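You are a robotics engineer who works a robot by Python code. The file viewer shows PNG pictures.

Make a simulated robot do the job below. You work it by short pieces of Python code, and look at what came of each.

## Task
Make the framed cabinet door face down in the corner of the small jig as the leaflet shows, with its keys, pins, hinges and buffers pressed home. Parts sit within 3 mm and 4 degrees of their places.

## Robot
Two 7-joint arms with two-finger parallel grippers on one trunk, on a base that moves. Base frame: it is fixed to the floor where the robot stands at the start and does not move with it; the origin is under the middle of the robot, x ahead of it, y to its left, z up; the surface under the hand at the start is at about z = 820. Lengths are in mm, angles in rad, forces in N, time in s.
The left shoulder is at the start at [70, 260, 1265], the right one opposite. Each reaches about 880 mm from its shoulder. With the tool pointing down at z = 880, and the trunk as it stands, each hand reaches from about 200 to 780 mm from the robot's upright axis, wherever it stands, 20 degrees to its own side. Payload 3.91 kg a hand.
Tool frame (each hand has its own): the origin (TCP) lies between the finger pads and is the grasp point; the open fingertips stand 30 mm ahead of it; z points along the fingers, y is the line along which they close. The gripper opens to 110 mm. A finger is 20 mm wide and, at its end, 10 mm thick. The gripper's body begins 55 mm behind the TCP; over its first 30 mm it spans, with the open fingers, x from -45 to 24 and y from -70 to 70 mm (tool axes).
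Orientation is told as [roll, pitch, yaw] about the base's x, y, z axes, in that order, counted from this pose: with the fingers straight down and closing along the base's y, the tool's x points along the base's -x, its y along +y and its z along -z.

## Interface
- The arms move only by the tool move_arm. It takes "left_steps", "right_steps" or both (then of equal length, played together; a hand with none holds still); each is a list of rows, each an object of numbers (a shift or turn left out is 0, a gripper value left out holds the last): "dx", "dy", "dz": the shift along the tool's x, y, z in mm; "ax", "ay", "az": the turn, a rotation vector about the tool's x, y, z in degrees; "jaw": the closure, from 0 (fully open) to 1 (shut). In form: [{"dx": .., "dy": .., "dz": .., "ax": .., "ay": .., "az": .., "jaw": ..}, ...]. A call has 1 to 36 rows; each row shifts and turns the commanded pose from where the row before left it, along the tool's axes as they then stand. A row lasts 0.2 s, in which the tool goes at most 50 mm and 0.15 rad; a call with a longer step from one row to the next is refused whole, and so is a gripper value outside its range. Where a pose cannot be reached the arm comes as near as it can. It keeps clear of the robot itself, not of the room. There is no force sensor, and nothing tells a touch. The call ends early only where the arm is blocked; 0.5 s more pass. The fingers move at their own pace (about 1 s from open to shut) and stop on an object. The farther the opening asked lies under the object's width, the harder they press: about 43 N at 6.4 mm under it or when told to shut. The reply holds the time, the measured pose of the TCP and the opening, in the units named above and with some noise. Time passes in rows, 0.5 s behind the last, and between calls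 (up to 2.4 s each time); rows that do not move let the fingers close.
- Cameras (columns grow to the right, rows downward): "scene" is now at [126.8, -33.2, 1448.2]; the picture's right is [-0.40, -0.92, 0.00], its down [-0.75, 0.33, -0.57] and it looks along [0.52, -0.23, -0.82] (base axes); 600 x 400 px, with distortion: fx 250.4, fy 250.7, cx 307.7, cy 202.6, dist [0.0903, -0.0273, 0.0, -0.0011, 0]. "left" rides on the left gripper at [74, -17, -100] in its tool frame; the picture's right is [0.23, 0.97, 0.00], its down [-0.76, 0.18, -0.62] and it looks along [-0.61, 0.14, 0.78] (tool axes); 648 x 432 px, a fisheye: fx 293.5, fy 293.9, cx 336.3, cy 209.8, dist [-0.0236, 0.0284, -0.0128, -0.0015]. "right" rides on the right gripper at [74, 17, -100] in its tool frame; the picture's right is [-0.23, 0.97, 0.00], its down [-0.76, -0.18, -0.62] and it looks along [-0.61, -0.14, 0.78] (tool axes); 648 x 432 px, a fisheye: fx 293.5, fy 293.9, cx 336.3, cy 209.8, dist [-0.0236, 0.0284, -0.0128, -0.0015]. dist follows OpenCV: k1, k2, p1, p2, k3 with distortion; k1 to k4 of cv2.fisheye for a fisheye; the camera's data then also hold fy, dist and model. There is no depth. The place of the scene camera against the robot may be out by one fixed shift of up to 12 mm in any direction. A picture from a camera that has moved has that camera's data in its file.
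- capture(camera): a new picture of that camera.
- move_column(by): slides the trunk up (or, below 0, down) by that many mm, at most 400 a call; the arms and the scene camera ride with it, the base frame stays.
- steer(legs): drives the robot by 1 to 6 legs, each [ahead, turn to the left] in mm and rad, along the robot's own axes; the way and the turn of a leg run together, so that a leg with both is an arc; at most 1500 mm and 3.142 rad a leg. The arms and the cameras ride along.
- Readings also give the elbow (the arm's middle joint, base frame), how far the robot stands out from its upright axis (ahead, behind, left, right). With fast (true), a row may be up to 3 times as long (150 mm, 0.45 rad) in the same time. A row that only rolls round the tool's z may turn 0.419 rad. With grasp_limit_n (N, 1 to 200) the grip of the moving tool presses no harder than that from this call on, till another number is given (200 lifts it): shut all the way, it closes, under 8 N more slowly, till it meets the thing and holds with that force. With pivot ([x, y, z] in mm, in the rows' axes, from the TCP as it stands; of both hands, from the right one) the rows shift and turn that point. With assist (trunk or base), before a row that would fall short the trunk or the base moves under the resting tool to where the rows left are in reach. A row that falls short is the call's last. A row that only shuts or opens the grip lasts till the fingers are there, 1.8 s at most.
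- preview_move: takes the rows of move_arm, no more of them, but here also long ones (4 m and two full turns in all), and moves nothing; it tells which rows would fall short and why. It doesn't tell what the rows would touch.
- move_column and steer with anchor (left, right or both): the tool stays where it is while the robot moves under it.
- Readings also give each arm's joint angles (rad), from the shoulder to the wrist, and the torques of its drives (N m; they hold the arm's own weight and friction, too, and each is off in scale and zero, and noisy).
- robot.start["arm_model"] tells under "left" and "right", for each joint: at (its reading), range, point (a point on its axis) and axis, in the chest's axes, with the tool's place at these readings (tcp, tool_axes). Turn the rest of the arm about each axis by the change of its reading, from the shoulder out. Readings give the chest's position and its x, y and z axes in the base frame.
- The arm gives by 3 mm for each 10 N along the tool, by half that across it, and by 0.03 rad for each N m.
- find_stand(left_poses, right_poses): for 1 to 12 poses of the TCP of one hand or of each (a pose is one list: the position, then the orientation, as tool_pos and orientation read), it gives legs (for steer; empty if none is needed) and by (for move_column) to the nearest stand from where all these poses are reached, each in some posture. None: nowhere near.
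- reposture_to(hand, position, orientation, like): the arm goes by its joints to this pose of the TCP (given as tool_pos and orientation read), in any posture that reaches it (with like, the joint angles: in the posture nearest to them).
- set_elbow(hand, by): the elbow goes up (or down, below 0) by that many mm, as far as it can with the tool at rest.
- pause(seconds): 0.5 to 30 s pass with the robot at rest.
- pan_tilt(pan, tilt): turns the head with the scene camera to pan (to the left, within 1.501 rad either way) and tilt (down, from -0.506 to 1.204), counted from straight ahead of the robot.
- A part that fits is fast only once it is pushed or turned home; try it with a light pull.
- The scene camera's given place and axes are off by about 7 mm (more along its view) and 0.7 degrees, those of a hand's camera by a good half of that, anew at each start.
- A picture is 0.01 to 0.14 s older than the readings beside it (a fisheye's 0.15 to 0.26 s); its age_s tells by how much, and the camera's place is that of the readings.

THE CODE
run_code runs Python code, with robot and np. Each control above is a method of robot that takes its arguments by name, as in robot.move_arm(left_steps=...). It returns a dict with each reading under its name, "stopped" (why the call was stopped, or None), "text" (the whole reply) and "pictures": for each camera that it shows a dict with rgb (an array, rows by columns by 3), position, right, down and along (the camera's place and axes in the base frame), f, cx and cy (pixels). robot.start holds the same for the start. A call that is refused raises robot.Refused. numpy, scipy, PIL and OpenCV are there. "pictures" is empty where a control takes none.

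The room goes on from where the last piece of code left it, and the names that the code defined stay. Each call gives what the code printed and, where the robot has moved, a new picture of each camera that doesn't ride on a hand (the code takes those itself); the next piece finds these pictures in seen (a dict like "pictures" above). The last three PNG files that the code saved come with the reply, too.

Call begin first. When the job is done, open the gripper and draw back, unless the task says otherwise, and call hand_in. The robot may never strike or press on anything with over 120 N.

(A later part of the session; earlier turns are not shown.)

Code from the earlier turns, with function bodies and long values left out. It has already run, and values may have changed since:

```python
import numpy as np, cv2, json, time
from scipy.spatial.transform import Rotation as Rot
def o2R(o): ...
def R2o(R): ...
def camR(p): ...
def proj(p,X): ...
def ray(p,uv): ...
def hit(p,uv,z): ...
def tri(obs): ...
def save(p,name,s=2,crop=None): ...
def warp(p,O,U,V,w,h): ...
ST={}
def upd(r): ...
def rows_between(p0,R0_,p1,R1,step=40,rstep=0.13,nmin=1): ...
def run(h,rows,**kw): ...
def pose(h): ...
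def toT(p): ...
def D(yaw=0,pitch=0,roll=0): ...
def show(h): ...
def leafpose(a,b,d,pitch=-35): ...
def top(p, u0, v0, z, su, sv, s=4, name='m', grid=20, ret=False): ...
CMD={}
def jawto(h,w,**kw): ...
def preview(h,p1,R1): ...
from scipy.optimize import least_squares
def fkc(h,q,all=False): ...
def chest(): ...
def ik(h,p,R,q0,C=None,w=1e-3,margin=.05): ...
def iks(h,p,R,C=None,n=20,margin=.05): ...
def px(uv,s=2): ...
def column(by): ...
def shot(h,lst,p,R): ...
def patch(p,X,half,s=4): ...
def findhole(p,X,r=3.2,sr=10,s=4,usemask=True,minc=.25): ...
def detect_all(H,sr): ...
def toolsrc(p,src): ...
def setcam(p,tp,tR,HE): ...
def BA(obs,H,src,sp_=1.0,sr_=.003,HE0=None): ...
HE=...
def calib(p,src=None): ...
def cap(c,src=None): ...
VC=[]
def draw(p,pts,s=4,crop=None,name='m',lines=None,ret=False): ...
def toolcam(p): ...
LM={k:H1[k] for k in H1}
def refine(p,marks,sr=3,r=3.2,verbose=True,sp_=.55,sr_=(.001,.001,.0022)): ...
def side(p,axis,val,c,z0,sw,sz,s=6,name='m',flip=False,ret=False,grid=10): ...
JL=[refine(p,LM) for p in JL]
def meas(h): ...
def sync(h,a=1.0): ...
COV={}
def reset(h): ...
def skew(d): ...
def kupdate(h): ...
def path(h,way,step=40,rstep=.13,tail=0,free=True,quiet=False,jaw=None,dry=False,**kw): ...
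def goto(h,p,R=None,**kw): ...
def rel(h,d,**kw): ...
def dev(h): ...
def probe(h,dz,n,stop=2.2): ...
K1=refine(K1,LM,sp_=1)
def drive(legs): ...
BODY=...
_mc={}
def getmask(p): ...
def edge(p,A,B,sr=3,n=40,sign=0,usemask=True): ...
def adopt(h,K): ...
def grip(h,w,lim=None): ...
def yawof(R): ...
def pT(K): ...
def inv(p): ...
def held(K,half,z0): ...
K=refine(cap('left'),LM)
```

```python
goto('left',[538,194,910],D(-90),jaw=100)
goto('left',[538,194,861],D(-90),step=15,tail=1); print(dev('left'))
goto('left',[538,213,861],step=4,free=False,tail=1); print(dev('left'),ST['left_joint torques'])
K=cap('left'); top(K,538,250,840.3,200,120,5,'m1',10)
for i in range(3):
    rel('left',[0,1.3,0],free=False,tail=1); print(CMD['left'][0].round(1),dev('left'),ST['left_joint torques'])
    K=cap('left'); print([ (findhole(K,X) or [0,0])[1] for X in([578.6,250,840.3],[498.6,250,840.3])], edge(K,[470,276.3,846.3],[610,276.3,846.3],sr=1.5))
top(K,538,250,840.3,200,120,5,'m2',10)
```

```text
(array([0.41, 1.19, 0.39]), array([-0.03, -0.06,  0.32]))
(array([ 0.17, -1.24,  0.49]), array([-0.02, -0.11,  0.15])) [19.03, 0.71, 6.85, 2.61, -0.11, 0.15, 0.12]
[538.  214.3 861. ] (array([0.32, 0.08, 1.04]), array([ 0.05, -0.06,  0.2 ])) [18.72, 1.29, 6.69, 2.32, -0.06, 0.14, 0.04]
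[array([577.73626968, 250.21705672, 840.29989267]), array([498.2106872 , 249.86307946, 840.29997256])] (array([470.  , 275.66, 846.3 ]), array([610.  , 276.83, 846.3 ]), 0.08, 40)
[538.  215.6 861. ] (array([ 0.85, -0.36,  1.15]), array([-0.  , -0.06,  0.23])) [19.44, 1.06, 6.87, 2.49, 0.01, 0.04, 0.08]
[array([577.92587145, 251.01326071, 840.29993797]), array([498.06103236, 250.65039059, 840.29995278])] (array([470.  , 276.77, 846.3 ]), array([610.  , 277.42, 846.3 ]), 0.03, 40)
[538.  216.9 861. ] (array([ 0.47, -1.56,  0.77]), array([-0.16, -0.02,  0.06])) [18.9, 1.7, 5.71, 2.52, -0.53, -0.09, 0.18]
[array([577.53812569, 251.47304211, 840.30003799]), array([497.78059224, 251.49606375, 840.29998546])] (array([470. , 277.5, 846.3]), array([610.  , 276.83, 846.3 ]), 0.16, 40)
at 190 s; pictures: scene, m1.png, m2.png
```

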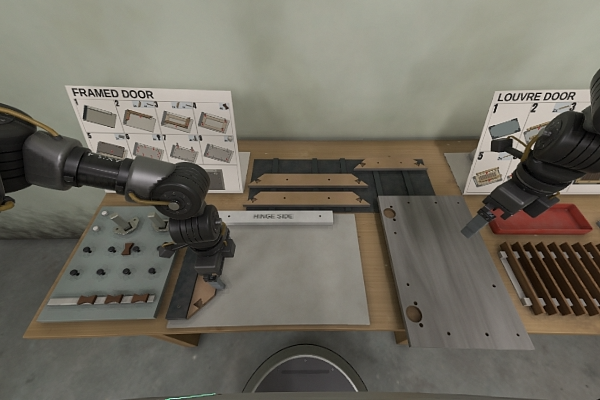

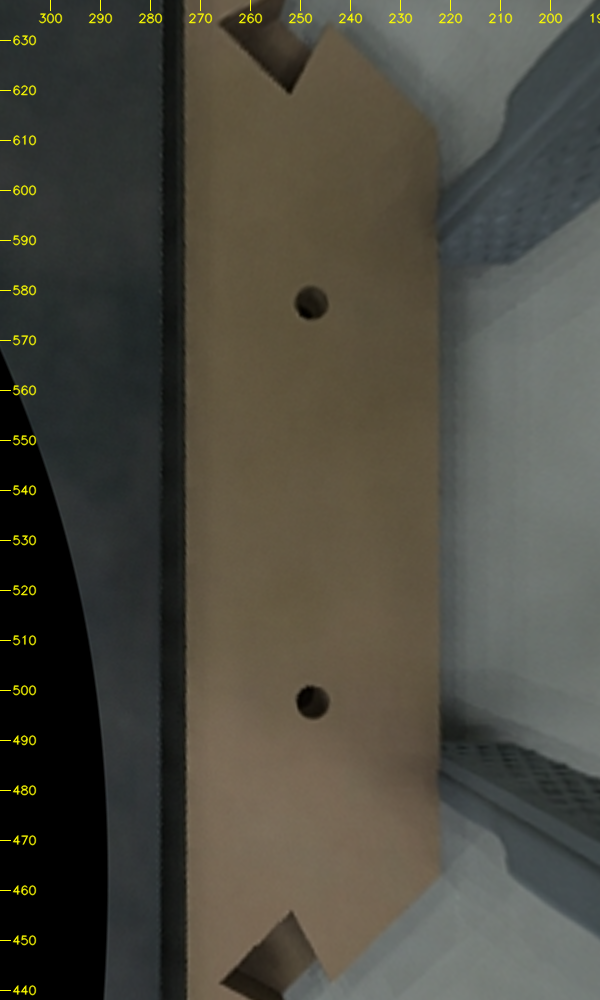

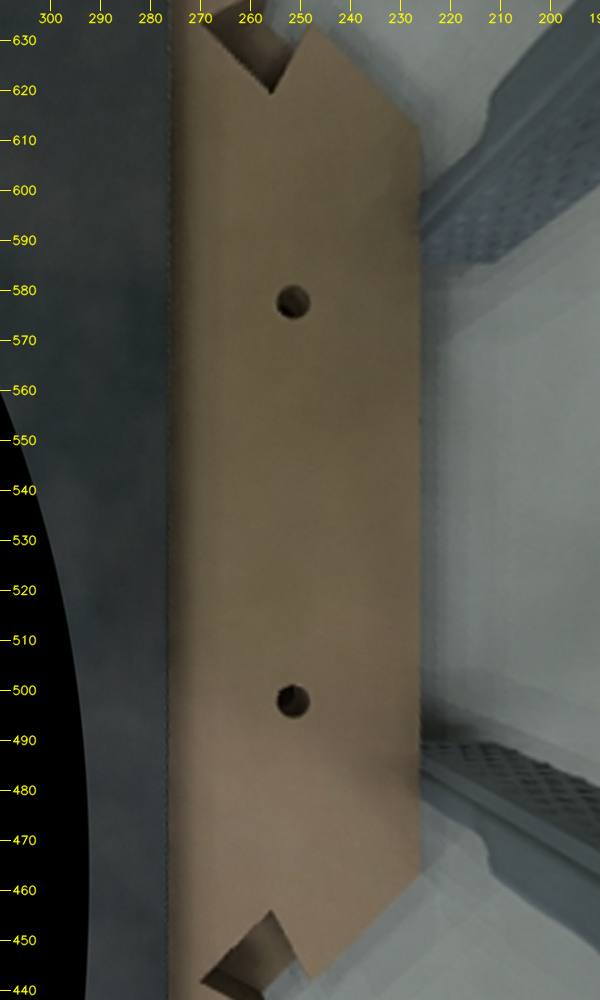

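```python
rel('left',[0,-6,0],free=False); rel('left',[0,0,60])
goto('left',[600,250,980],D(-180),tail=2,jaw=110)
LM['g0']=np.array([667.15,298.4,846.3]); LM['g1']=np.array([437.6,298.4,846.3])
fh0=findhole
def refine(p,marks,sr=3,r=3.2,verbose=True,sp_=.55,sr_=(.001,.001,.0022),maxtan=1.3):
    o=[]
    for k,X in marks.items():
        d=np.array(X)-p['position']
        if np.hypot(d[0],d[1])>-d[2]*maxtan or k=='g1': continue
        f=findhole(inv(p),X,r=3,sr=sr,minc=.03) if k[0]=='g' else findhole(p,X,sr=sr,r=r,minc=.12 if k[0]=='f' else .25)
        if f: o.append((k,np.array(X),f[0]))
    if not o:
        if verbose: print('no marks')
        return p
    tp,tR=p['T']; X=np.array([a[1] for a in o]); uv=np.array([a[2] for a in o]); sg=np.array([.3 if a[0][0]=='g' else .15 for a in o])[:,None]
    def mk(x):
        T=(tp+x[:3],Rot.from_rotvec(x[3:]).as_matrix()@tR); q=setcam(p,T[0],T[1],HE[p['hand']]); q['T']=T; return q
    s=least_squares(lambda x:np.r_[((proj(mk(x),X)-uv)/sg).ravel(),x[:3]/sp_,x[3:]/np.array(sr_)],np.zeros(6),x_scale=[1,1,1,.005,.005,.005],loss='soft_l1',f_scale=2)
    if verbose: print('refine',[a[0] for a in o],s.x[:3].round(2),(s.x[3:]*1e3).round(1),'res',np.abs(s.fun[:2*len(o)]*.15).max().round(2))
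    q=mk(s.x); q['nmarks']=len(o); return q
def holes(K,Xs,sr=5,**kw):
    out=[]
    for X in Xs:
        f=findhole(K,X,sr=sr,**kw); out.append(None if f is None else f[1])
    print([None if a is None else a[:2].round(2).tolist() for a in out]); return out
goto('left',[640,200,980],D(-180),tail=2)
K=refine(cap('left'),LM); holes(K,[[578.6,250,840.3],[498.6,250,840.3]])
goto('left',[560,420,1020],D(-150))
drive([[120,0]])
goto('right',[800,-60,980],D(-90),jaw=66); goto('right',[828.5,-6.1,915],D(-90),tail=2); show('right')
K=refine(cap('right'),LM); pT(K); save(K,'r')
```

```text
refine ['a0', 'a1', 'f0', 'f1', 'g0'] [ 0.14  0.97 -0.48] [ 0.5  0.1 -0.1] res 0.07
[[578.08, 251.0], [498.37, 251.13]]
chest [ 273.7    0.8 1301.7] [-0.02  0.27  0.03] 
OFF [-2.8 -1.9  2.6] 0.2
right [825.7  -8.  917.6] [  0.11  -0.06 -90.18] w 66.1 q [1.606, -0.133, -2.182, 1.183, -1.005, 0.25, -1.756] t 203.6
refine ['a0', 'b0', 'b1', 'f1'] [ 0.39  0.08 -0.02] [-0.4 -0.4 -2.3] res 0.11
T [827.08  -7.8  917.48] [  0.1   -0.14 -90.29]
at 204 s; pictures: scene, r.png
```

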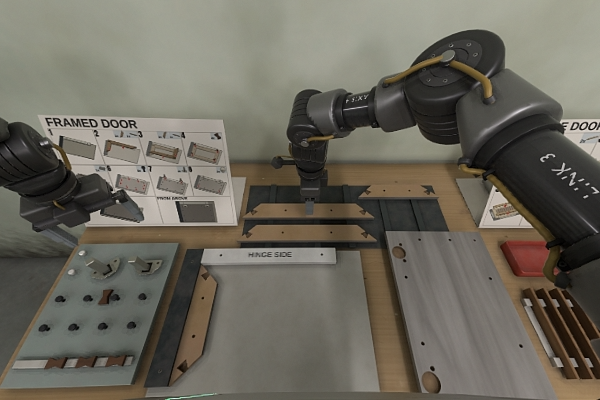

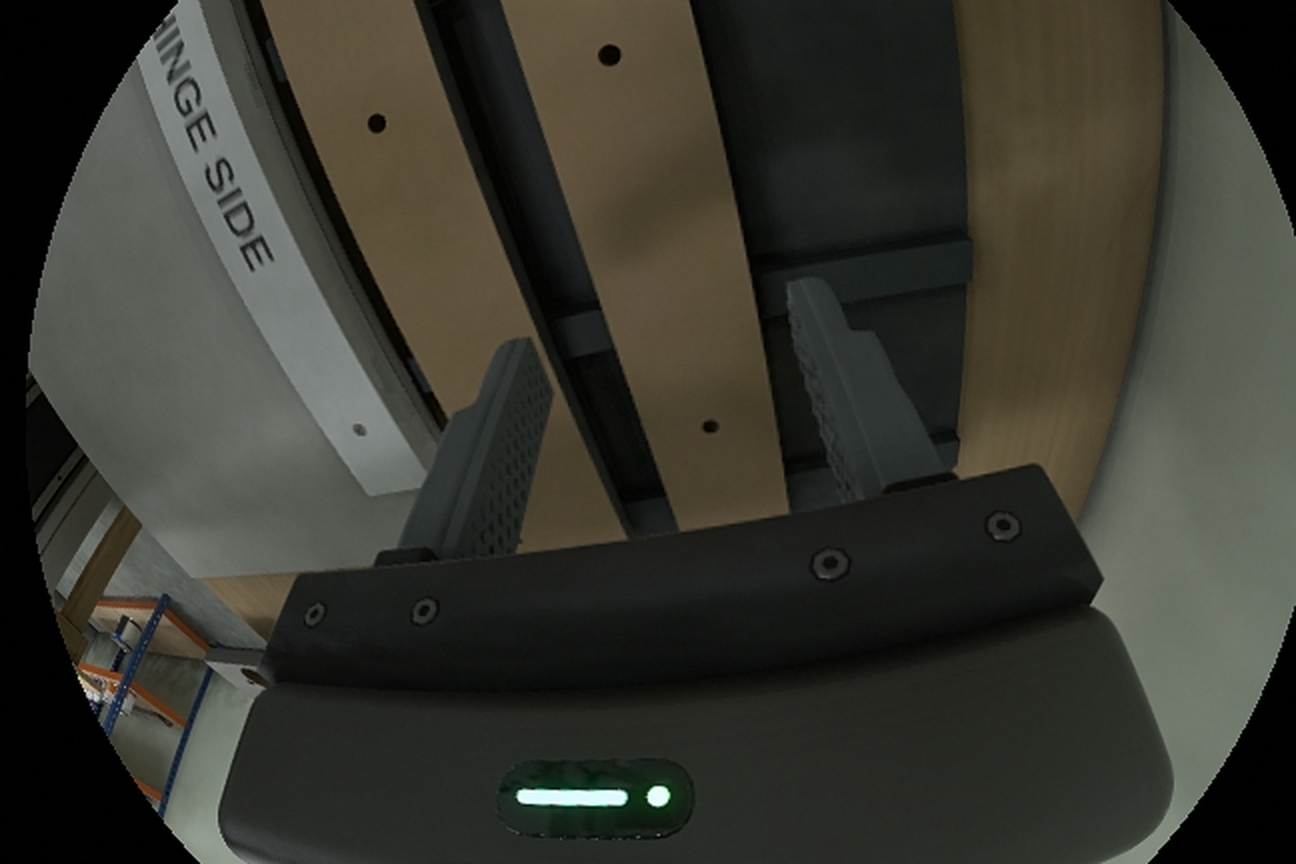

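```python
adopt('right',K)
path('right',[([828.5,-6.1,895],D(-90)),([828.5,-6.1,863.8],D(-90),12)],free=False,tail=1); print(dev('right'))
K=cap('right'); hb=holes(K,[LM['b0']]); print(findhole(toolcam(K),[70,0,20.5],sr=6))
grip('right',0,40); print(dev('right'))
rel('right',[0,0,50],step=12,free=False,tail=2)
K=cap('right'); save(K,'r'); held(K,70,20.5)
for k in('b0','b1'): LM.pop(k)
rel('right',[0,0,30])
w=[([660,0,945],D(-90)),([630,0,945],D(-180)),([624,55,945],D(-270))]
path('right',w,dry=True)
```

```text
(array([-0.61,  0.09,  0.83]), array([ 0.23, -0.1 ,  0.18]))
[[827.26, 62.94]]
(array([289.52240822,  41.04273036]), array([68.91717913, -0.72942233, 20.50000022]), np.float32(3.2995338))
right width 50.5
(array([-0.19, -0.17,  0.4 ]), array([ 0.22, -0.02,  0.19]))
held: only [array([69.54064836, -0.04020251, 20.50000024]), None]
31 every row is in reach
at 208 s; pictures: scene, r.png
```

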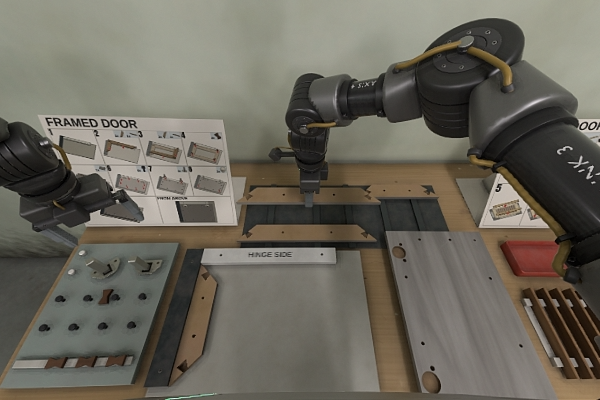

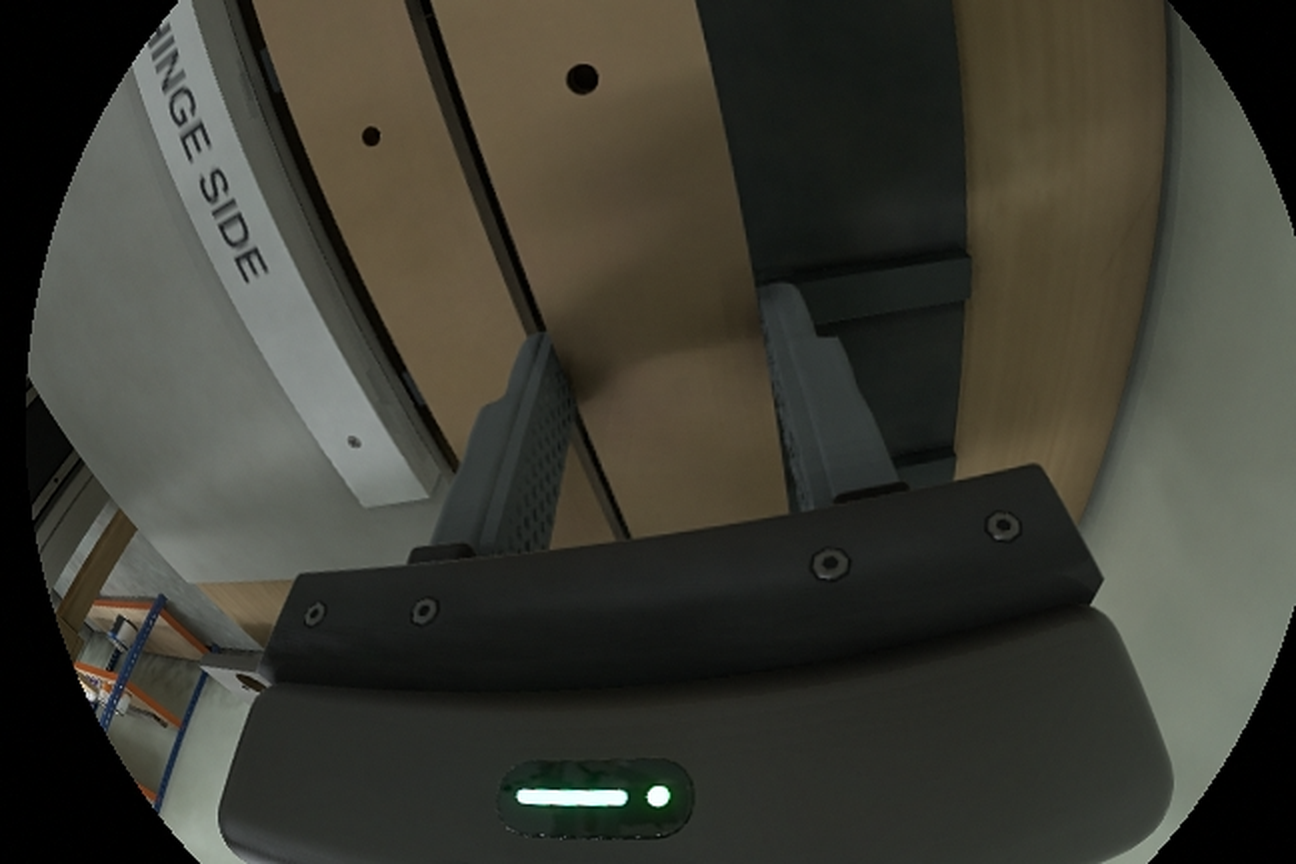

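```python
path('right',w,step=30); goto('right',[624,58,885],D(-270),step=20,tail=2); show('right')
K=refine(cap('right'),LM); pT(K); held(K,70,20.5); save(K,'r')
```

```text
right [624.8  58.7 884.4] [ 0.    0.   90.47] w 50.5 q [1.417, -0.232, -2.002, 1.67, -1.19, -0.188, 1.894] t 216.6
refine ['a0', 'f1'] [ 1.66  0.48 -1.25] [-0.2  0.4  2.4] res 0.11
T [625.9   59.28 882.86] [-0.02  0.03 90.44]
held: only [array([69.50102921,  0.10490798, 20.49999965]), None]
at 217 s; pictures: scene, r.png
```

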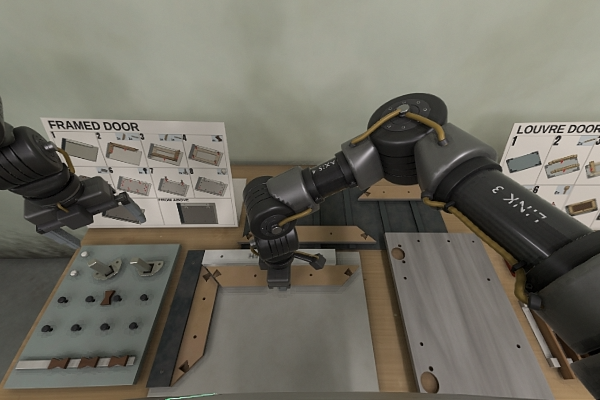

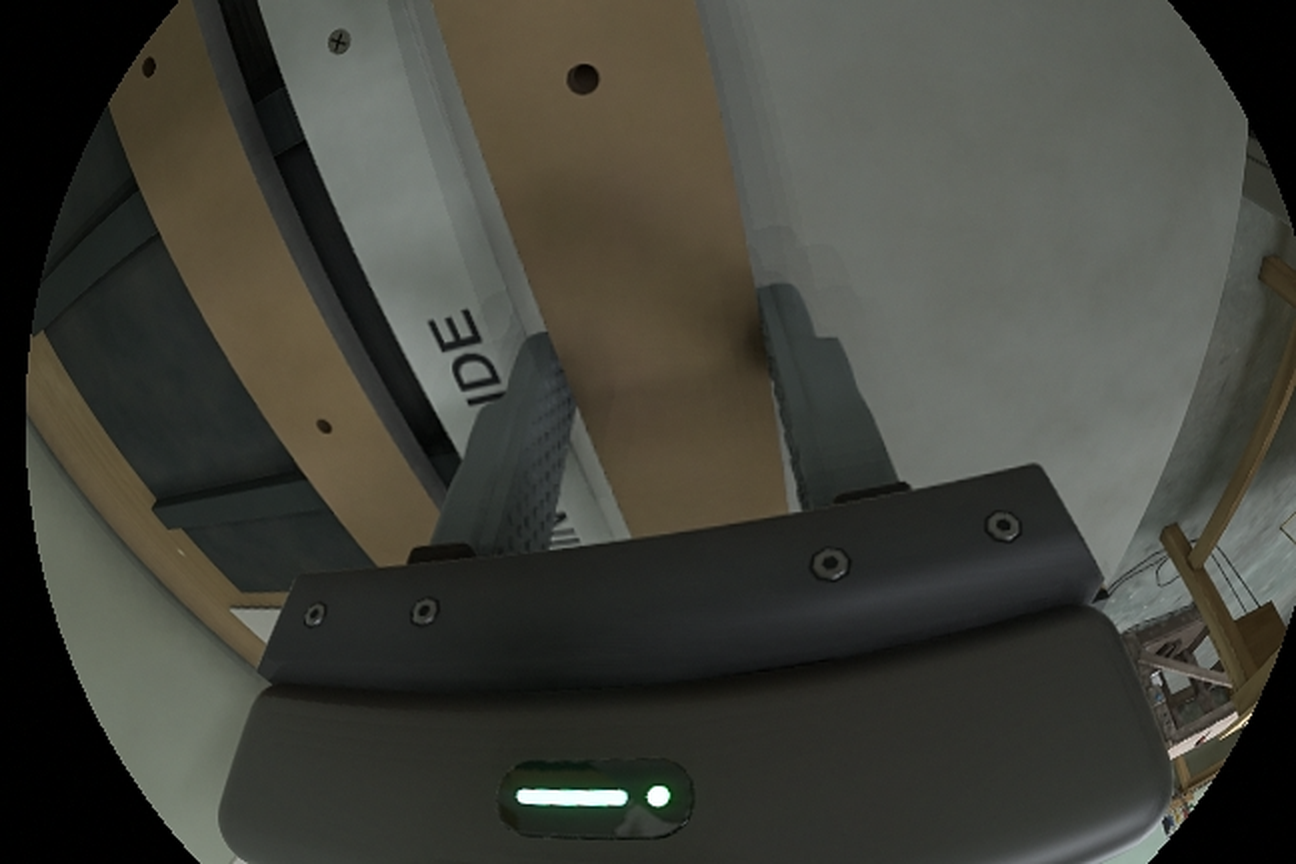

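```python
adopt('right',K)
goto('right',[623.8,61.5,875],D(-270),free=False); goto('right',[623.8,61.5,860.6],D(-270),step=5,free=False,tail=1); print(dev('right'),ST['right_joint torques'])
grip('right',56)
rel('right',[0,0,45],step=15,free=False)
goto('right',[630,90,960],D(-180),jaw=90,tail=2)
ZF=839.9
LM['L0']=np.array([578.1,251.05,ZF]); LM['L1']=np.array([498.2,251.1,ZF])
K=refine(cap('right'),LM); hs=holes(K,[[623.8,131.5,ZF],[623.8,-8.5,ZF]]); top(K,610,80,ZF,180,440,3.3,'m1',20)
```

```text
(array([-0.19, -0.08,  0.69]), array([-0.17, -0.04, -0.4 ])) [16.25, -3.78, 8.13, 2.11, -0.03, 0.16, -0.04]
right width 55.4
refine ['f0', 'f1', 'L0'] [ 1.62  0.53 -0.52] [-0.2 -1.  -1.1] res 0.25
[[624.24, 132.03], [623.04, -7.81]]
at 223 s; pictures: scene, m1.png
```

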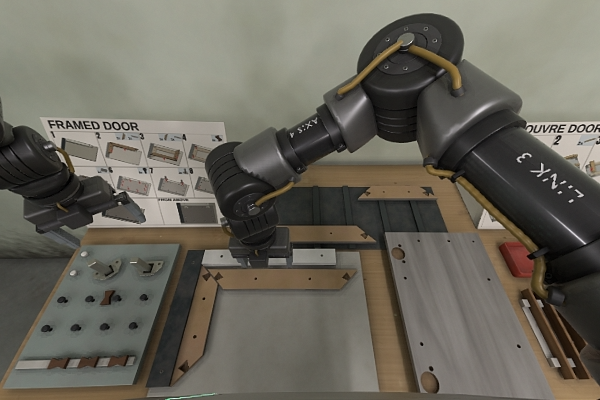

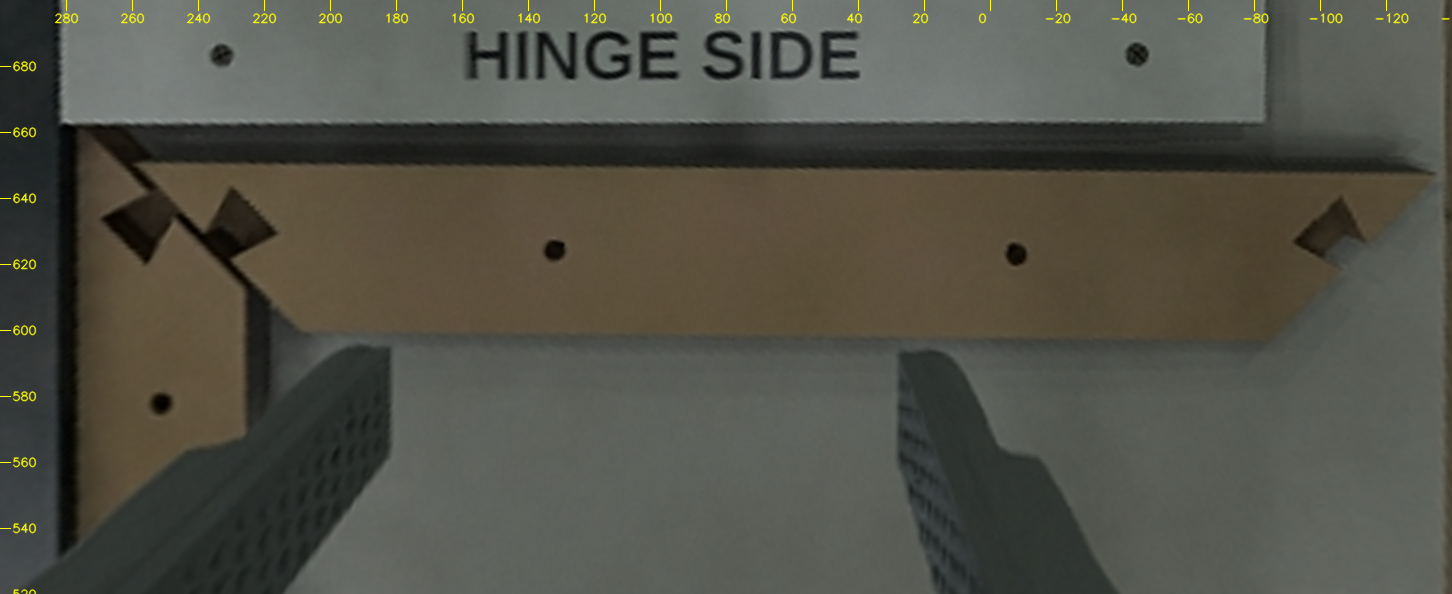

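```python
adopt('right',K)
goto('right',[623.6,62.1,885],D(-180),jaw=80,tail=2,free=False)
K=refine(cap('right'),LM,maxtan=1.6); pT(K); adopt('right',K)
goto('right',[623.6,62.1,872],D(-180),step=8,free=False,tail=1); print(dev('right'),ST['right_joint torques'])
goto('right',[623.6,62.1,867.5],D(-180),step=2,free=False,tail=1); print(dev('right'),ST['right_joint torques'])
rel('right',[8,9,0],step=3,free=False,tail=1); print(dev('right'),ST['right_joint torques'])
K=refine(cap('right',('tool','cam')),LM,maxtan=1.6); pT(K); hs=holes(K,[[631.8,140.5,ZF],[631.8,.5,ZF]],sr=12); save(K,'r')
```

```text
refine ['f0', 'f1'] [ 0.01  0.45 -0.85] [ 0.   0.1 -0.4] res 0.03
T [622.47  62.61 884.57] [ -0.12  -0.23 179.87]
(array([ 0.09, -0.52,  2.26]), array([ 0.21, -0.21, -0.23])) [16.22, -2.65, 7.31, 1.15, 0.04, -0.04, -0.11]
(array([ 0.85, -1.24,  2.13]), array([-0.02, -0.21, -0.19])) [15.25, -3.0, 6.95, 1.66, 0.19, -0.15, -0.05]
OFF [-1.1 -3.3  2.8] 0.1
(array([-0.9 , -3.35,  2.86]), array([ 0.02,  0.01, -0.17])) [16.25, -2.62, 6.99, 0.73, 0.6, -0.74, -0.07]
refine ['f0', 'f1'] [-0.37 -0.11 -0.62] [-0.2  0.1  0.7] res 0.03
T [630.33  67.63 869.74] [ -0.01  -0.02 179.87]
[None, None]
at 228 s; pictures: scene, r.png
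```

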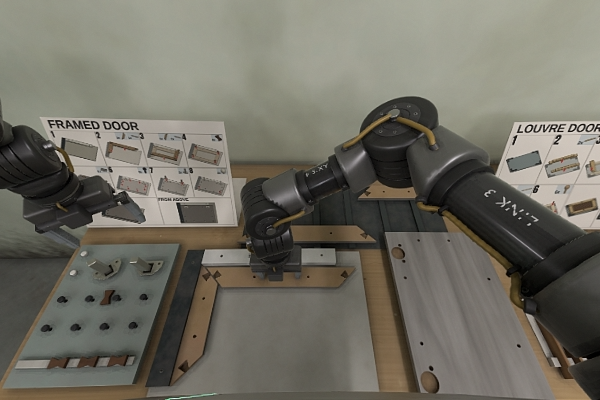

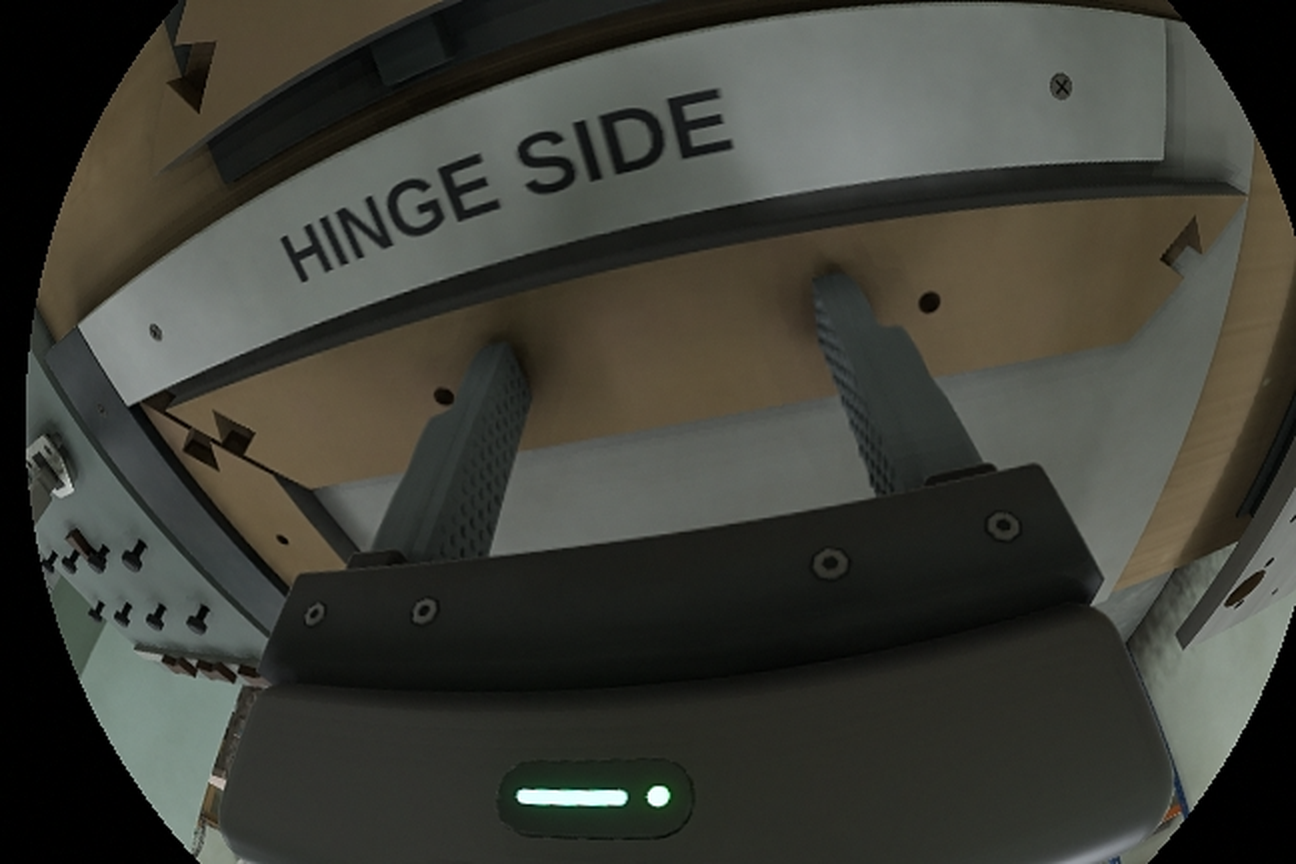

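```python
print(hit(K,px([[443,396],[930,302]]),ZF))
print(ST['right_grip_width'])
top(K,620,80,ZF,140,440,3.3,'m1',20)
```

```text
[[627.41574936 135.54017908 839.9       ]
 [626.25167741  -5.11057705 839.9       ]]
79.3
at 228 s; pictures: m1.png
```

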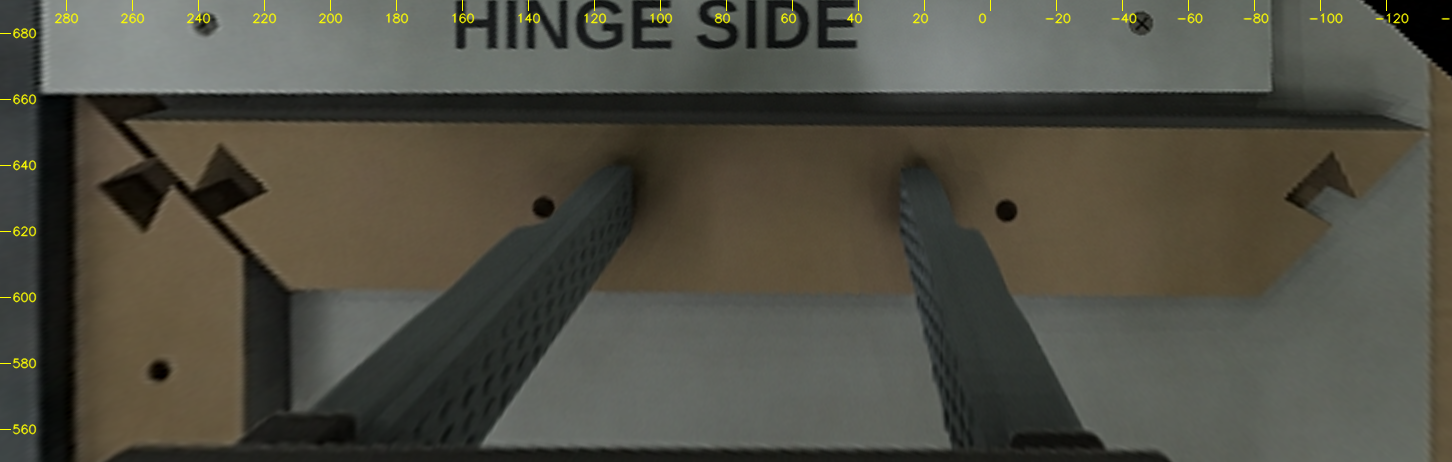

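```python
cur=np.array([[627.4,135.5,ZF],[626.3,-5.1,ZF]])
def look(h,cur,sr=6,marks=None,src=('tool','cam')):
    K=refine(cap(h,src),marks or LM,maxtan=1.9,verbose=False); out=[]
    for X in cur:
        f=findhole(K,X,sr=sr,usemask=False,minc=.1); out.append(X*np.nan if f is None else f[1])
    print('T',K['T'][0].round(2),K.get('nmarks'),np.array(out)[:,:2].round(2).tolist()); return K,np.array(out)
for i in range(2):
    rel('right',[4,4.5,0],step=2,free=False,quiet=True,tail=1); print(dev('right'),ST['right_joint torques'])
    K,o=look('right',cur+[3,3,0]); cur=np.where(np.isnan(o),cur+[3,3,0],o)
top(K,620,80,ZF,140,440,3.3,'m1',20)
```

```text
(array([-0.74, -2.88,  2.27]), array([ 0.05,  0.01, -0.1 ])) [15.37, -2.94, 7.15, 0.59, 0.68, -0.64, -0.08]
T [634.95  72.31 869.51] 3 [[631.84, 139.63], [631.0, -0.33]]
(array([ 0.67, -1.73,  2.7 ]), array([ 0.03, -0.07, -0.13])) [16.28, -3.37, 7.64, 0.86, 0.43, -0.44, -0.07]
T [639.74  77.18 869.6 ] 2 [[636.57, 144.53], [635.7, 4.51]]
at 230 s; pictures: scene, m1.png
```

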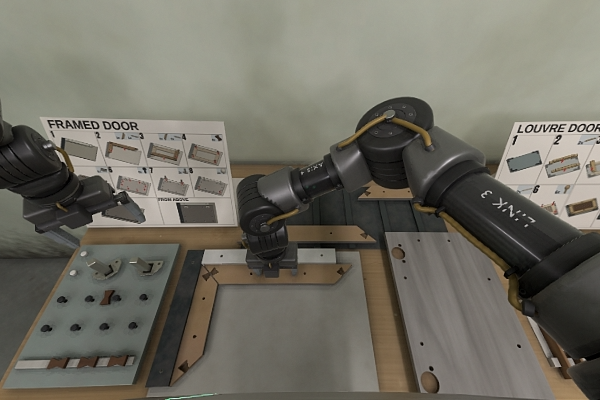

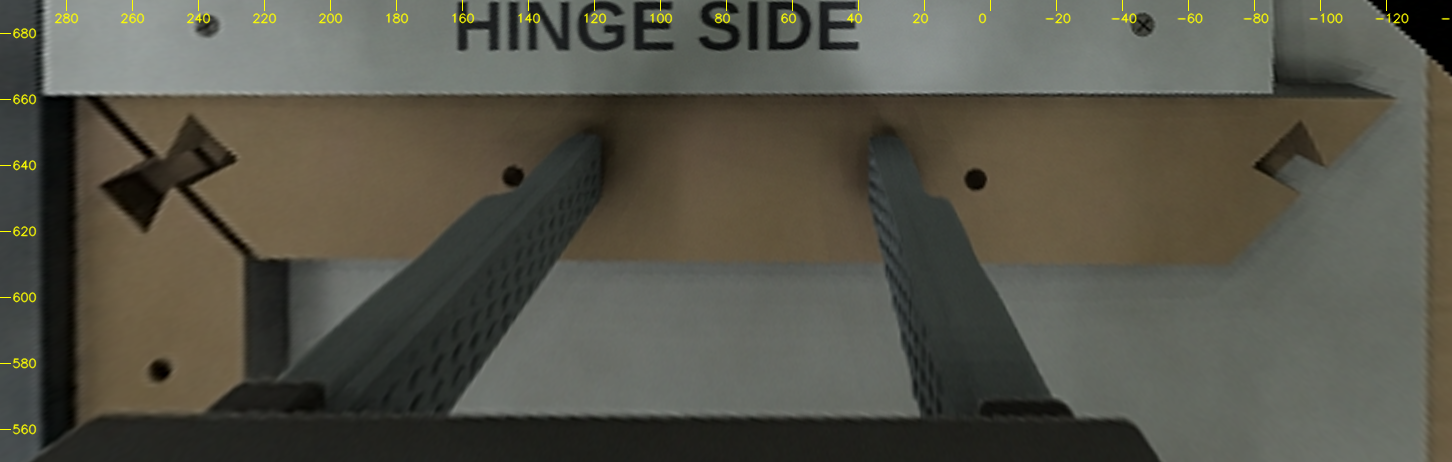

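```python
for d in ([4,2.5,0],[1,1.5,0],[.5,1,0]):
    rel('right',d,step=2,free=False,quiet=True,tail=1); print(dev('right'),ST['right_joint torques'])
    K,o=look('right',np.r_[cur+[1,1,0],[LM['L0']]],marks={k:LM[k] for k in('f0','f1','g0')}); cur=np.where(np.isnan(o[:2]),cur+[1,1,0],o[:2])
top(K,620,80,ZF,140,440,3.3,'m1',20)
```

```text
(array([-0.9 , -1.37,  2.72]), array([-0.04, -0.08, -0.18])) [16.2, -2.05, 6.78, 0.44, 0.14, -0.42, -0.13]
T [643.2   80.62 869.68] 2 [[nan, nan], [637.08, 5.89], [577.79, 251.52]]
(array([-0.74, -3.03,  3.12]), array([ 0.  , -0.21, -0.2 ])) [16.73, -3.48, 7.76, 0.4, 0.5, -0.42, -0.16]
T [644.73  81.32 869.54] 2 [[nan, nan], [638.47, 6.31], [577.95, 251.38]]
(array([ 0.13, -2.97,  2.71]), array([ 0.02, -0.19, -0.17])) [16.63, -3.31, 7.6, 0.9, 0.41, -0.35, -0.13]
T [645.24  81.8  869.57] 2 [[nan, nan], [638.5, 6.32], [577.81, 251.5]]
at 232 s; pictures: scene, m1.png
```

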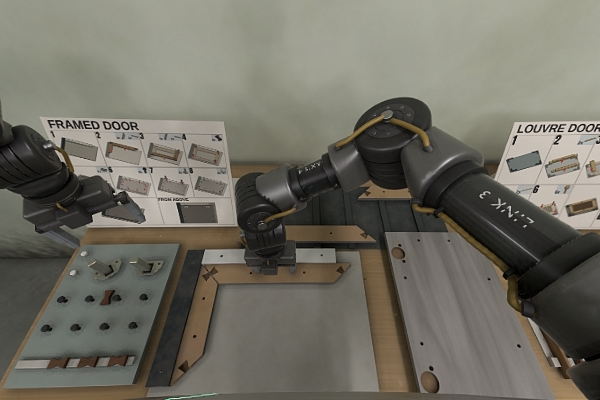

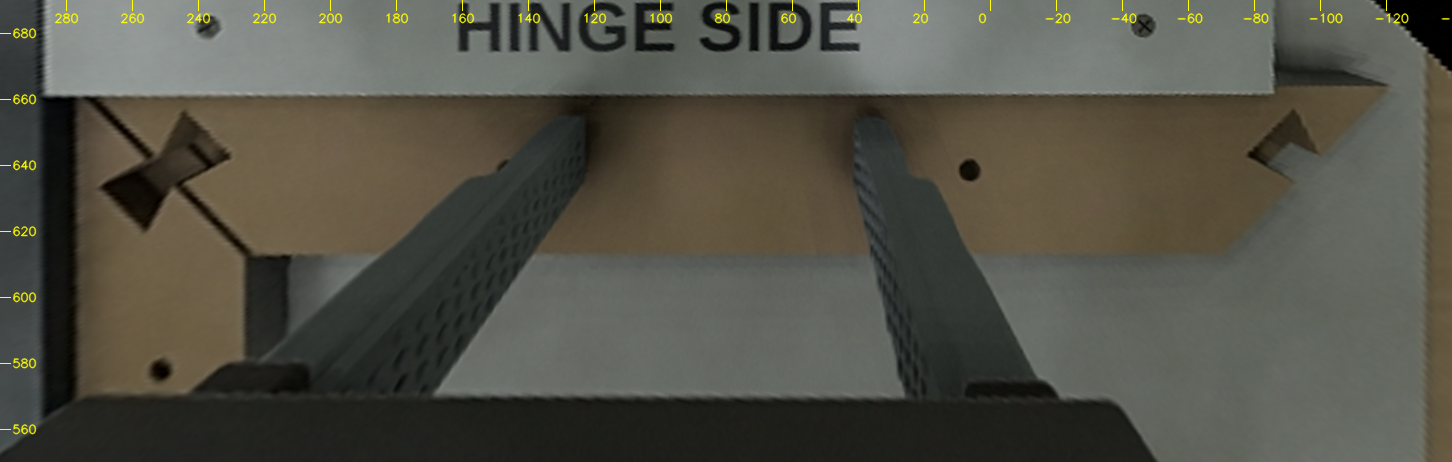

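```python
for d in ([-1.5,1.5,0],[0,1.2,0],[0,1.0,0]):
    rel('right',d,step=2,free=False,quiet=True,tail=1); print(dev('right'),ST['right_joint torques'])
    K,o=look('right',np.r_[cur+[0,1,0],[LM['L0']]],marks={k:LM[k] for k in('f0','f1','g0')}); cur=np.where(np.isnan(o[:2]),cur+[0,1,0],o[:2])
top(K,620,80,ZF,140,440,3.3,'m1',20)
```

```text
(array([ 1.03, -2.85,  2.56]), array([ 0.02, -0.22, -0.19])) [15.29, -4.07, 7.52, 1.15, 0.62, -0.07, -0.07]
T [645.91  83.3  869.63] 2 [[nan, nan], [638.47, 6.45], [577.81, 251.55]]
(array([ 0.82, -3.62,  2.56]), array([ 0.03, -0.31, -0.18])) [14.76, -4.58, 7.61, 1.21, 0.6, -0.05, -0.08]
T [645.64  84.17 869.59] 2 [[nan, nan], [638.34, 6.98], [577.67, 251.56]]
(array([ 0.65, -2.14,  2.56]), array([ 0.05, -0.28, -0.15])) [15.52, -3.37, 7.61, 1.84, 0.76, 0.03, -0.04]
T [645.19  85.55 869.69] 2 [[nan, nan], [637.86, 8.31], [577.58, 251.67]]
at 234 s; pictures: scene, m1.png
```

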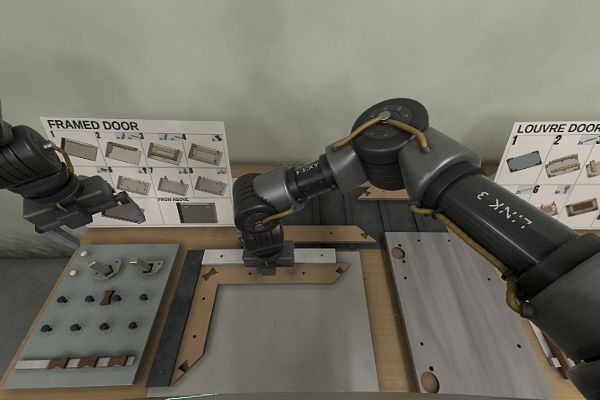

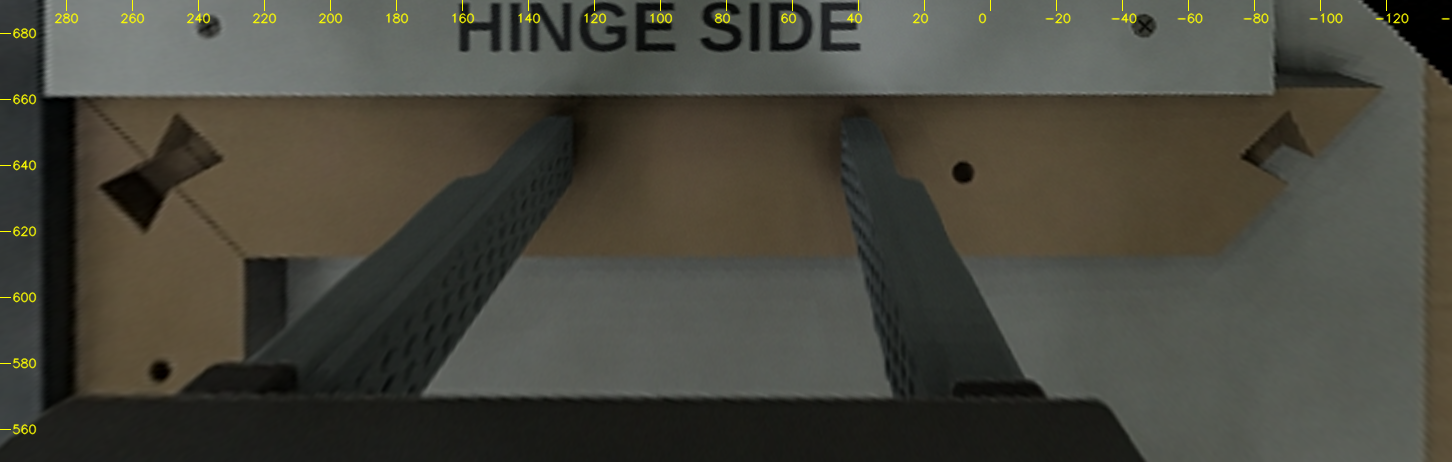

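```python
rel('right',[1.6,1.0,0],step=2,free=False,quiet=True,tail=1); print(dev('right'))
K,o=look('right',np.r_[cur,[LM['L0']]],marks={k:LM[k] for k in('f0','f1','g0')})
rel('right',[-.5,-2,1],free=False,quiet=True); rel('right',[0,0,20],step=5,free=False)
goto('right',[630,150,950],D(-180),jaw=110,tail=2)
FM={k:LM[k] for k in('f0','f1','g0','a0','a1')}
K,o=look('right',np.array([[638.5,148.5,ZF],[638.5,8.5,ZF],LM['L0'],LM['L1']]),marks=FM,src=None)
top(K,630,220,ZF,120,160,8,'m1',10)
```

```text
(array([-0.47, -2.66,  2.79]), array([ 0.07, -0.14, -0.16]))
T [645.36  86.88 869.57] 2 [[nan, nan], [638.05, 8.75], [577.46, 251.67]]
OFF [ 1.6 -2.6  2.5] 0.3
T [631.01 148.55 951.58] 3 [[638.26, 148.01], [638.27, 8.04], [578.24, 252.75], [498.68, 251.04]]
at 237 s; pictures: scene, m1.png
```

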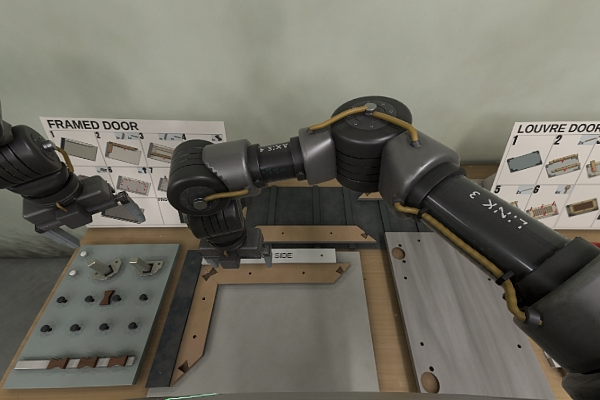

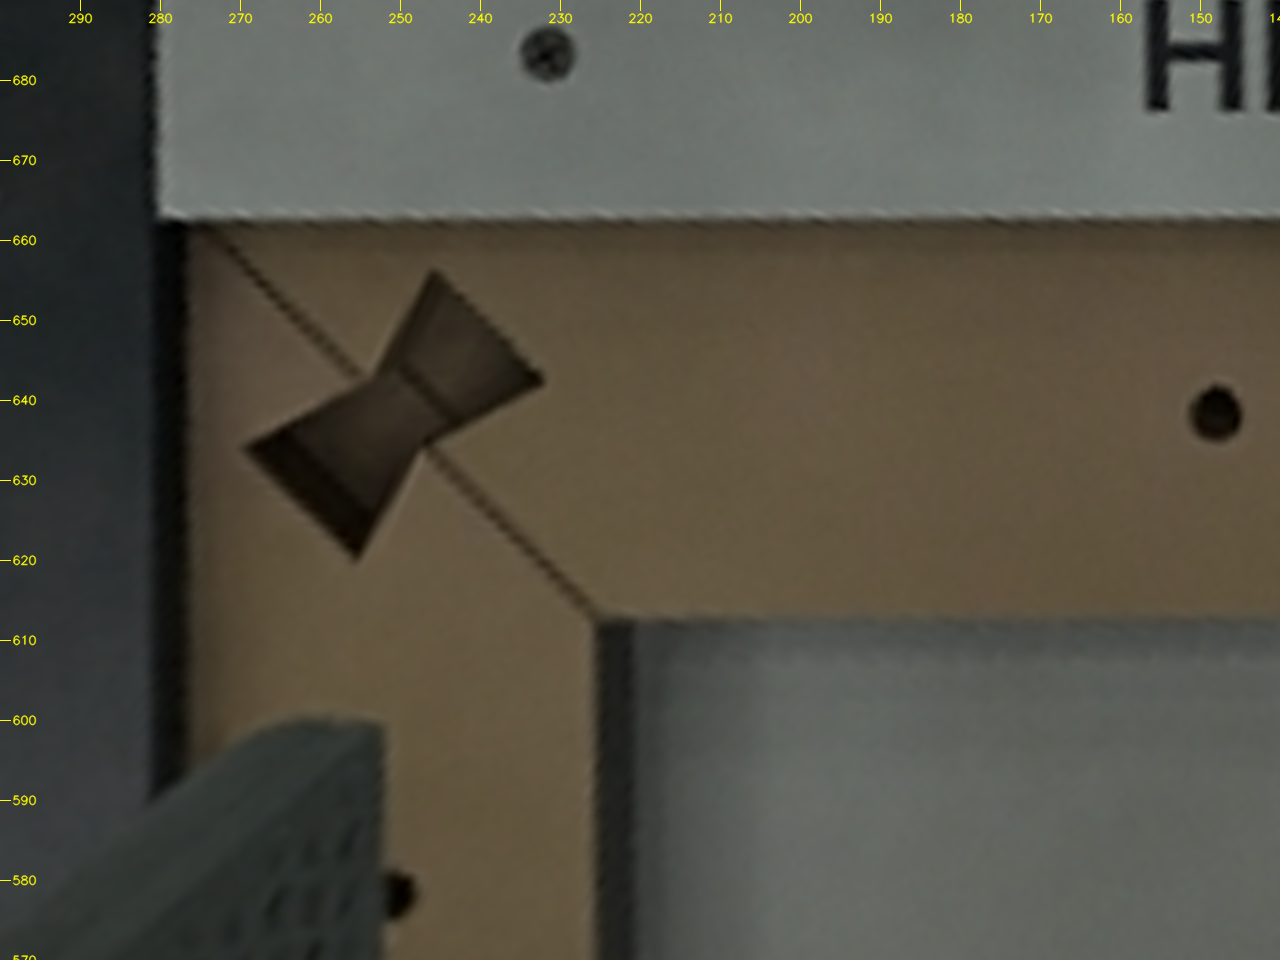

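```python
adopt('right',K)
goto('right',[636,148,885],D(-180),jaw=70,free=False)
goto('right',[636,148,866.5],D(-180),step=5,free=False,quiet=True,tail=1); print(dev('right'))
cur=np.array([[638.3,148,ZF],[638.3,8,ZF],LM['L0']])
K,o=look('right',cur,marks=FM)
for d in ([.5,3,0],[.5,2,0],[.5,2,0],[.5,1.5,0]):
    rel('right',d,step=1.5,free=False,quiet=True,tail=1); print(dev('right'),ST['right_joint torques'])
    K,o=look('right',cur,marks=FM)
top(K,630,220,ZF,120,160,8,'m1',10)
```

```text
(array([-0.92, -0.64,  2.88]), array([ 0.01, -0.15,  0.32]))
T [636.06 147.77 869.53] 1 [[637.8, 148.06], [637.54, 7.86], [nan, nan]]
(array([-1.38, -3.68,  2.85]), array([ 0.01, -0.08,  0.32])) [13.09, -6.4, 6.18, 2.71, 0.11, 0.37, -0.1]
T [636.08 147.8  869.54] 1 [[637.79, 148.12], [637.6, 8.04], [nan, nan]]
(array([-1.87, -5.67,  2.84]), array([ 0.01, -0.08,  0.32])) [13.13, -6.99, 6.16, 2.83, 0.1, 0.34, -0.09]
T [636.07 147.8  869.54] 1 [[637.79, 148.12], [637.61, 8.05], [nan, nan]]
(array([-2.38, -7.68,  2.85]), array([ 0.01, -0.08,  0.32])) [13.18, -6.72, 6.3, 2.78, 0.11, 0.36, -0.07]
T [636.08 147.8  869.54] 1 [[637.79, 148.12], [637.61, 8.05], [nan, nan]]
(array([-2.88, -9.18,  2.85]), array([ 0.01, -0.08,  0.32])) [13.23, -6.6, 6.19, 2.47, 0.08, 0.25, -0.09]
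T [636.07 147.8  869.54] 1 [[637.78, 148.13], [637.6, 8.04], [nan, nan]]
at 242 s; pictures: scene, m1.png
```

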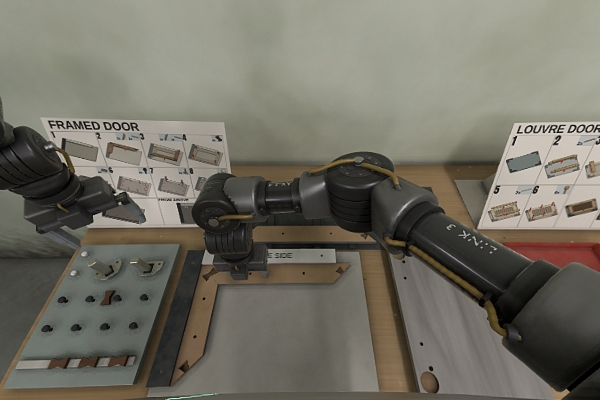

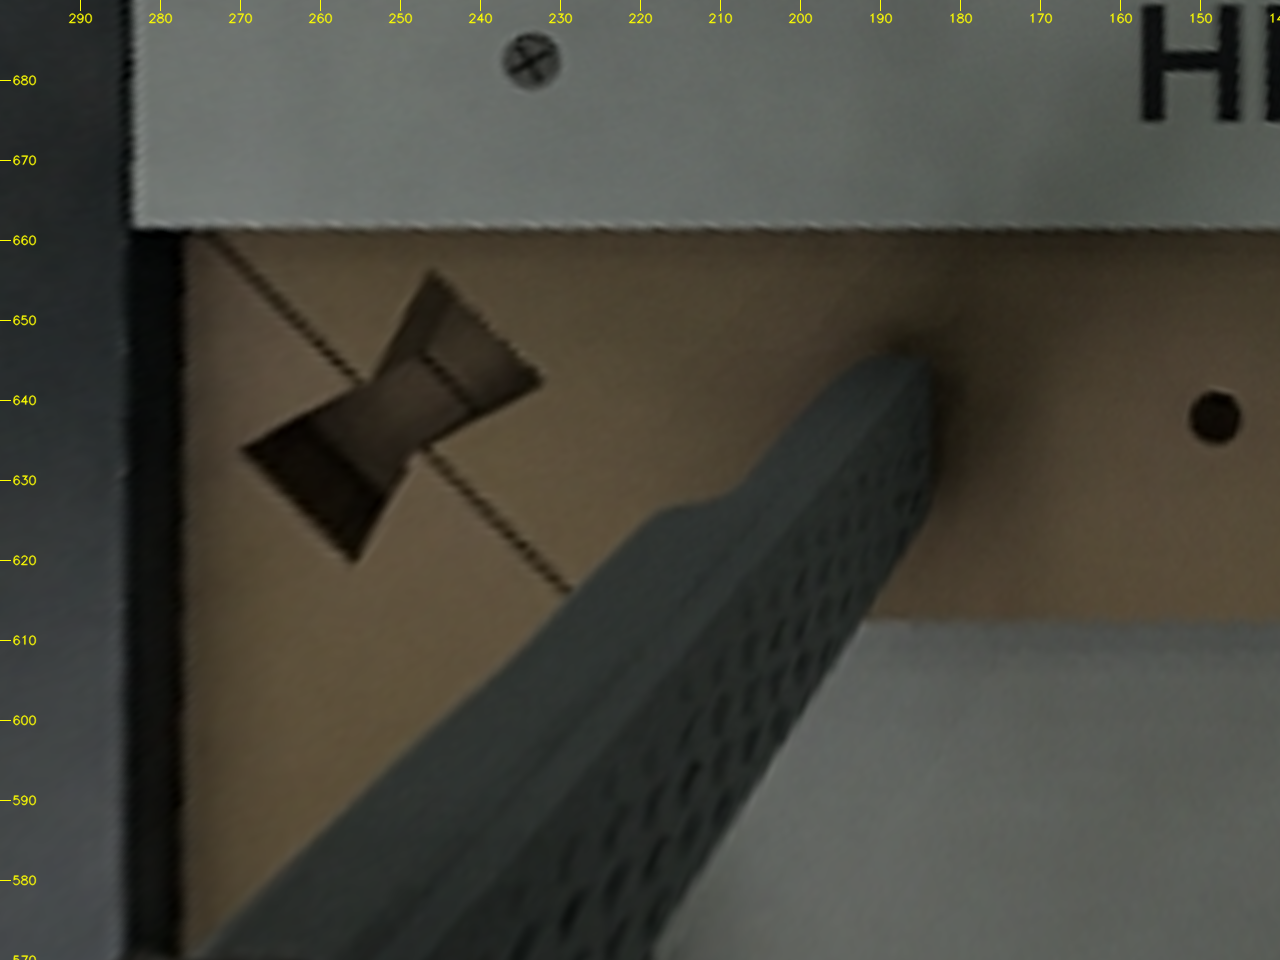

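```python
show('right'); print(ST['text'])
rel('right',[-2,-9,0],step=3,free=False,quiet=True); print(dev('right'))
rel('right',[0,0,15],step=3,free=False,quiet=True); print(dev('right'))
goto('right',[640,-20,980],D(-180),jaw=66); reset('right'); show('right')
```

```text
right [634.7 146.5 869.6] [   0.06    0.06 -179.69] w 69.3 q [1.194, -0.408, -1.761, 1.185, -1.405, -0.307, 0.026] t 242.1
clock: 242.1
left_tool_pos: [788.6, 144.8, 1020.0]
left_orientation: [-0.004, 0.004, -2.987]
left_grip_width: 110.2
left_joint angles: [1.894, 1.091, -2.121, 2.1, -1.274, -0.007, -0.077]
left_joint torques: [15.76, -4.24, 7.46, 0.48, 0.05, 0.1, 0.14]
left_elbow: [708.0, 354.3, 1354.3]
right_tool_pos: [644.7, -92.9, 869.6]
right_orientation: [0.001, 0.001, 2.777]
right_grip_width: 69.3
right_joint angles: [1.194, -0.408, -1.761, 1.185, -1.405, -0.307, 0.026]
right_joint torques: [13.23, -6.6, 6.19, 2.47, 0.08, 0.25, -0.09]
right_elbow: [573.8, -310.6, 1180.9]
right joints allow a turn about the tool's z of: [0.0, -2.967]
trunk travel left (down, up): [-819.0, 121.0]
robot x, y, heading: [247.4, -97.9, -0.366]
stands out: [494.0, 284.0, 662.0, 335.0]
chest position: [250.0, -96.6, 1308.4]
chest axes: [[0.9325, -0.3611, 0.0], [0.3611, 0.9325, -0.0001], [0.0, 0.0001, 1.0]]
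head pan, tilt: [0.0, 0.949]
(array([-2.67, -7.11,  3.65]), array([ 0.02, -0.04,  0.27]))
(array([-2.37, -9.18,  0.96]), array([ 0.08, -0.06,  0.29]))
OFF [ -1.6 -10.9  -1.2] 0.4
right [638.4 -30.9 978.8] [  -0.17    0.17 -179.75] w 65.6 q [1.639, 0.014, -1.923, 2.058, -1.225, -0.105, 0.438] t 246.3
at 246 s; pictures: scene
```

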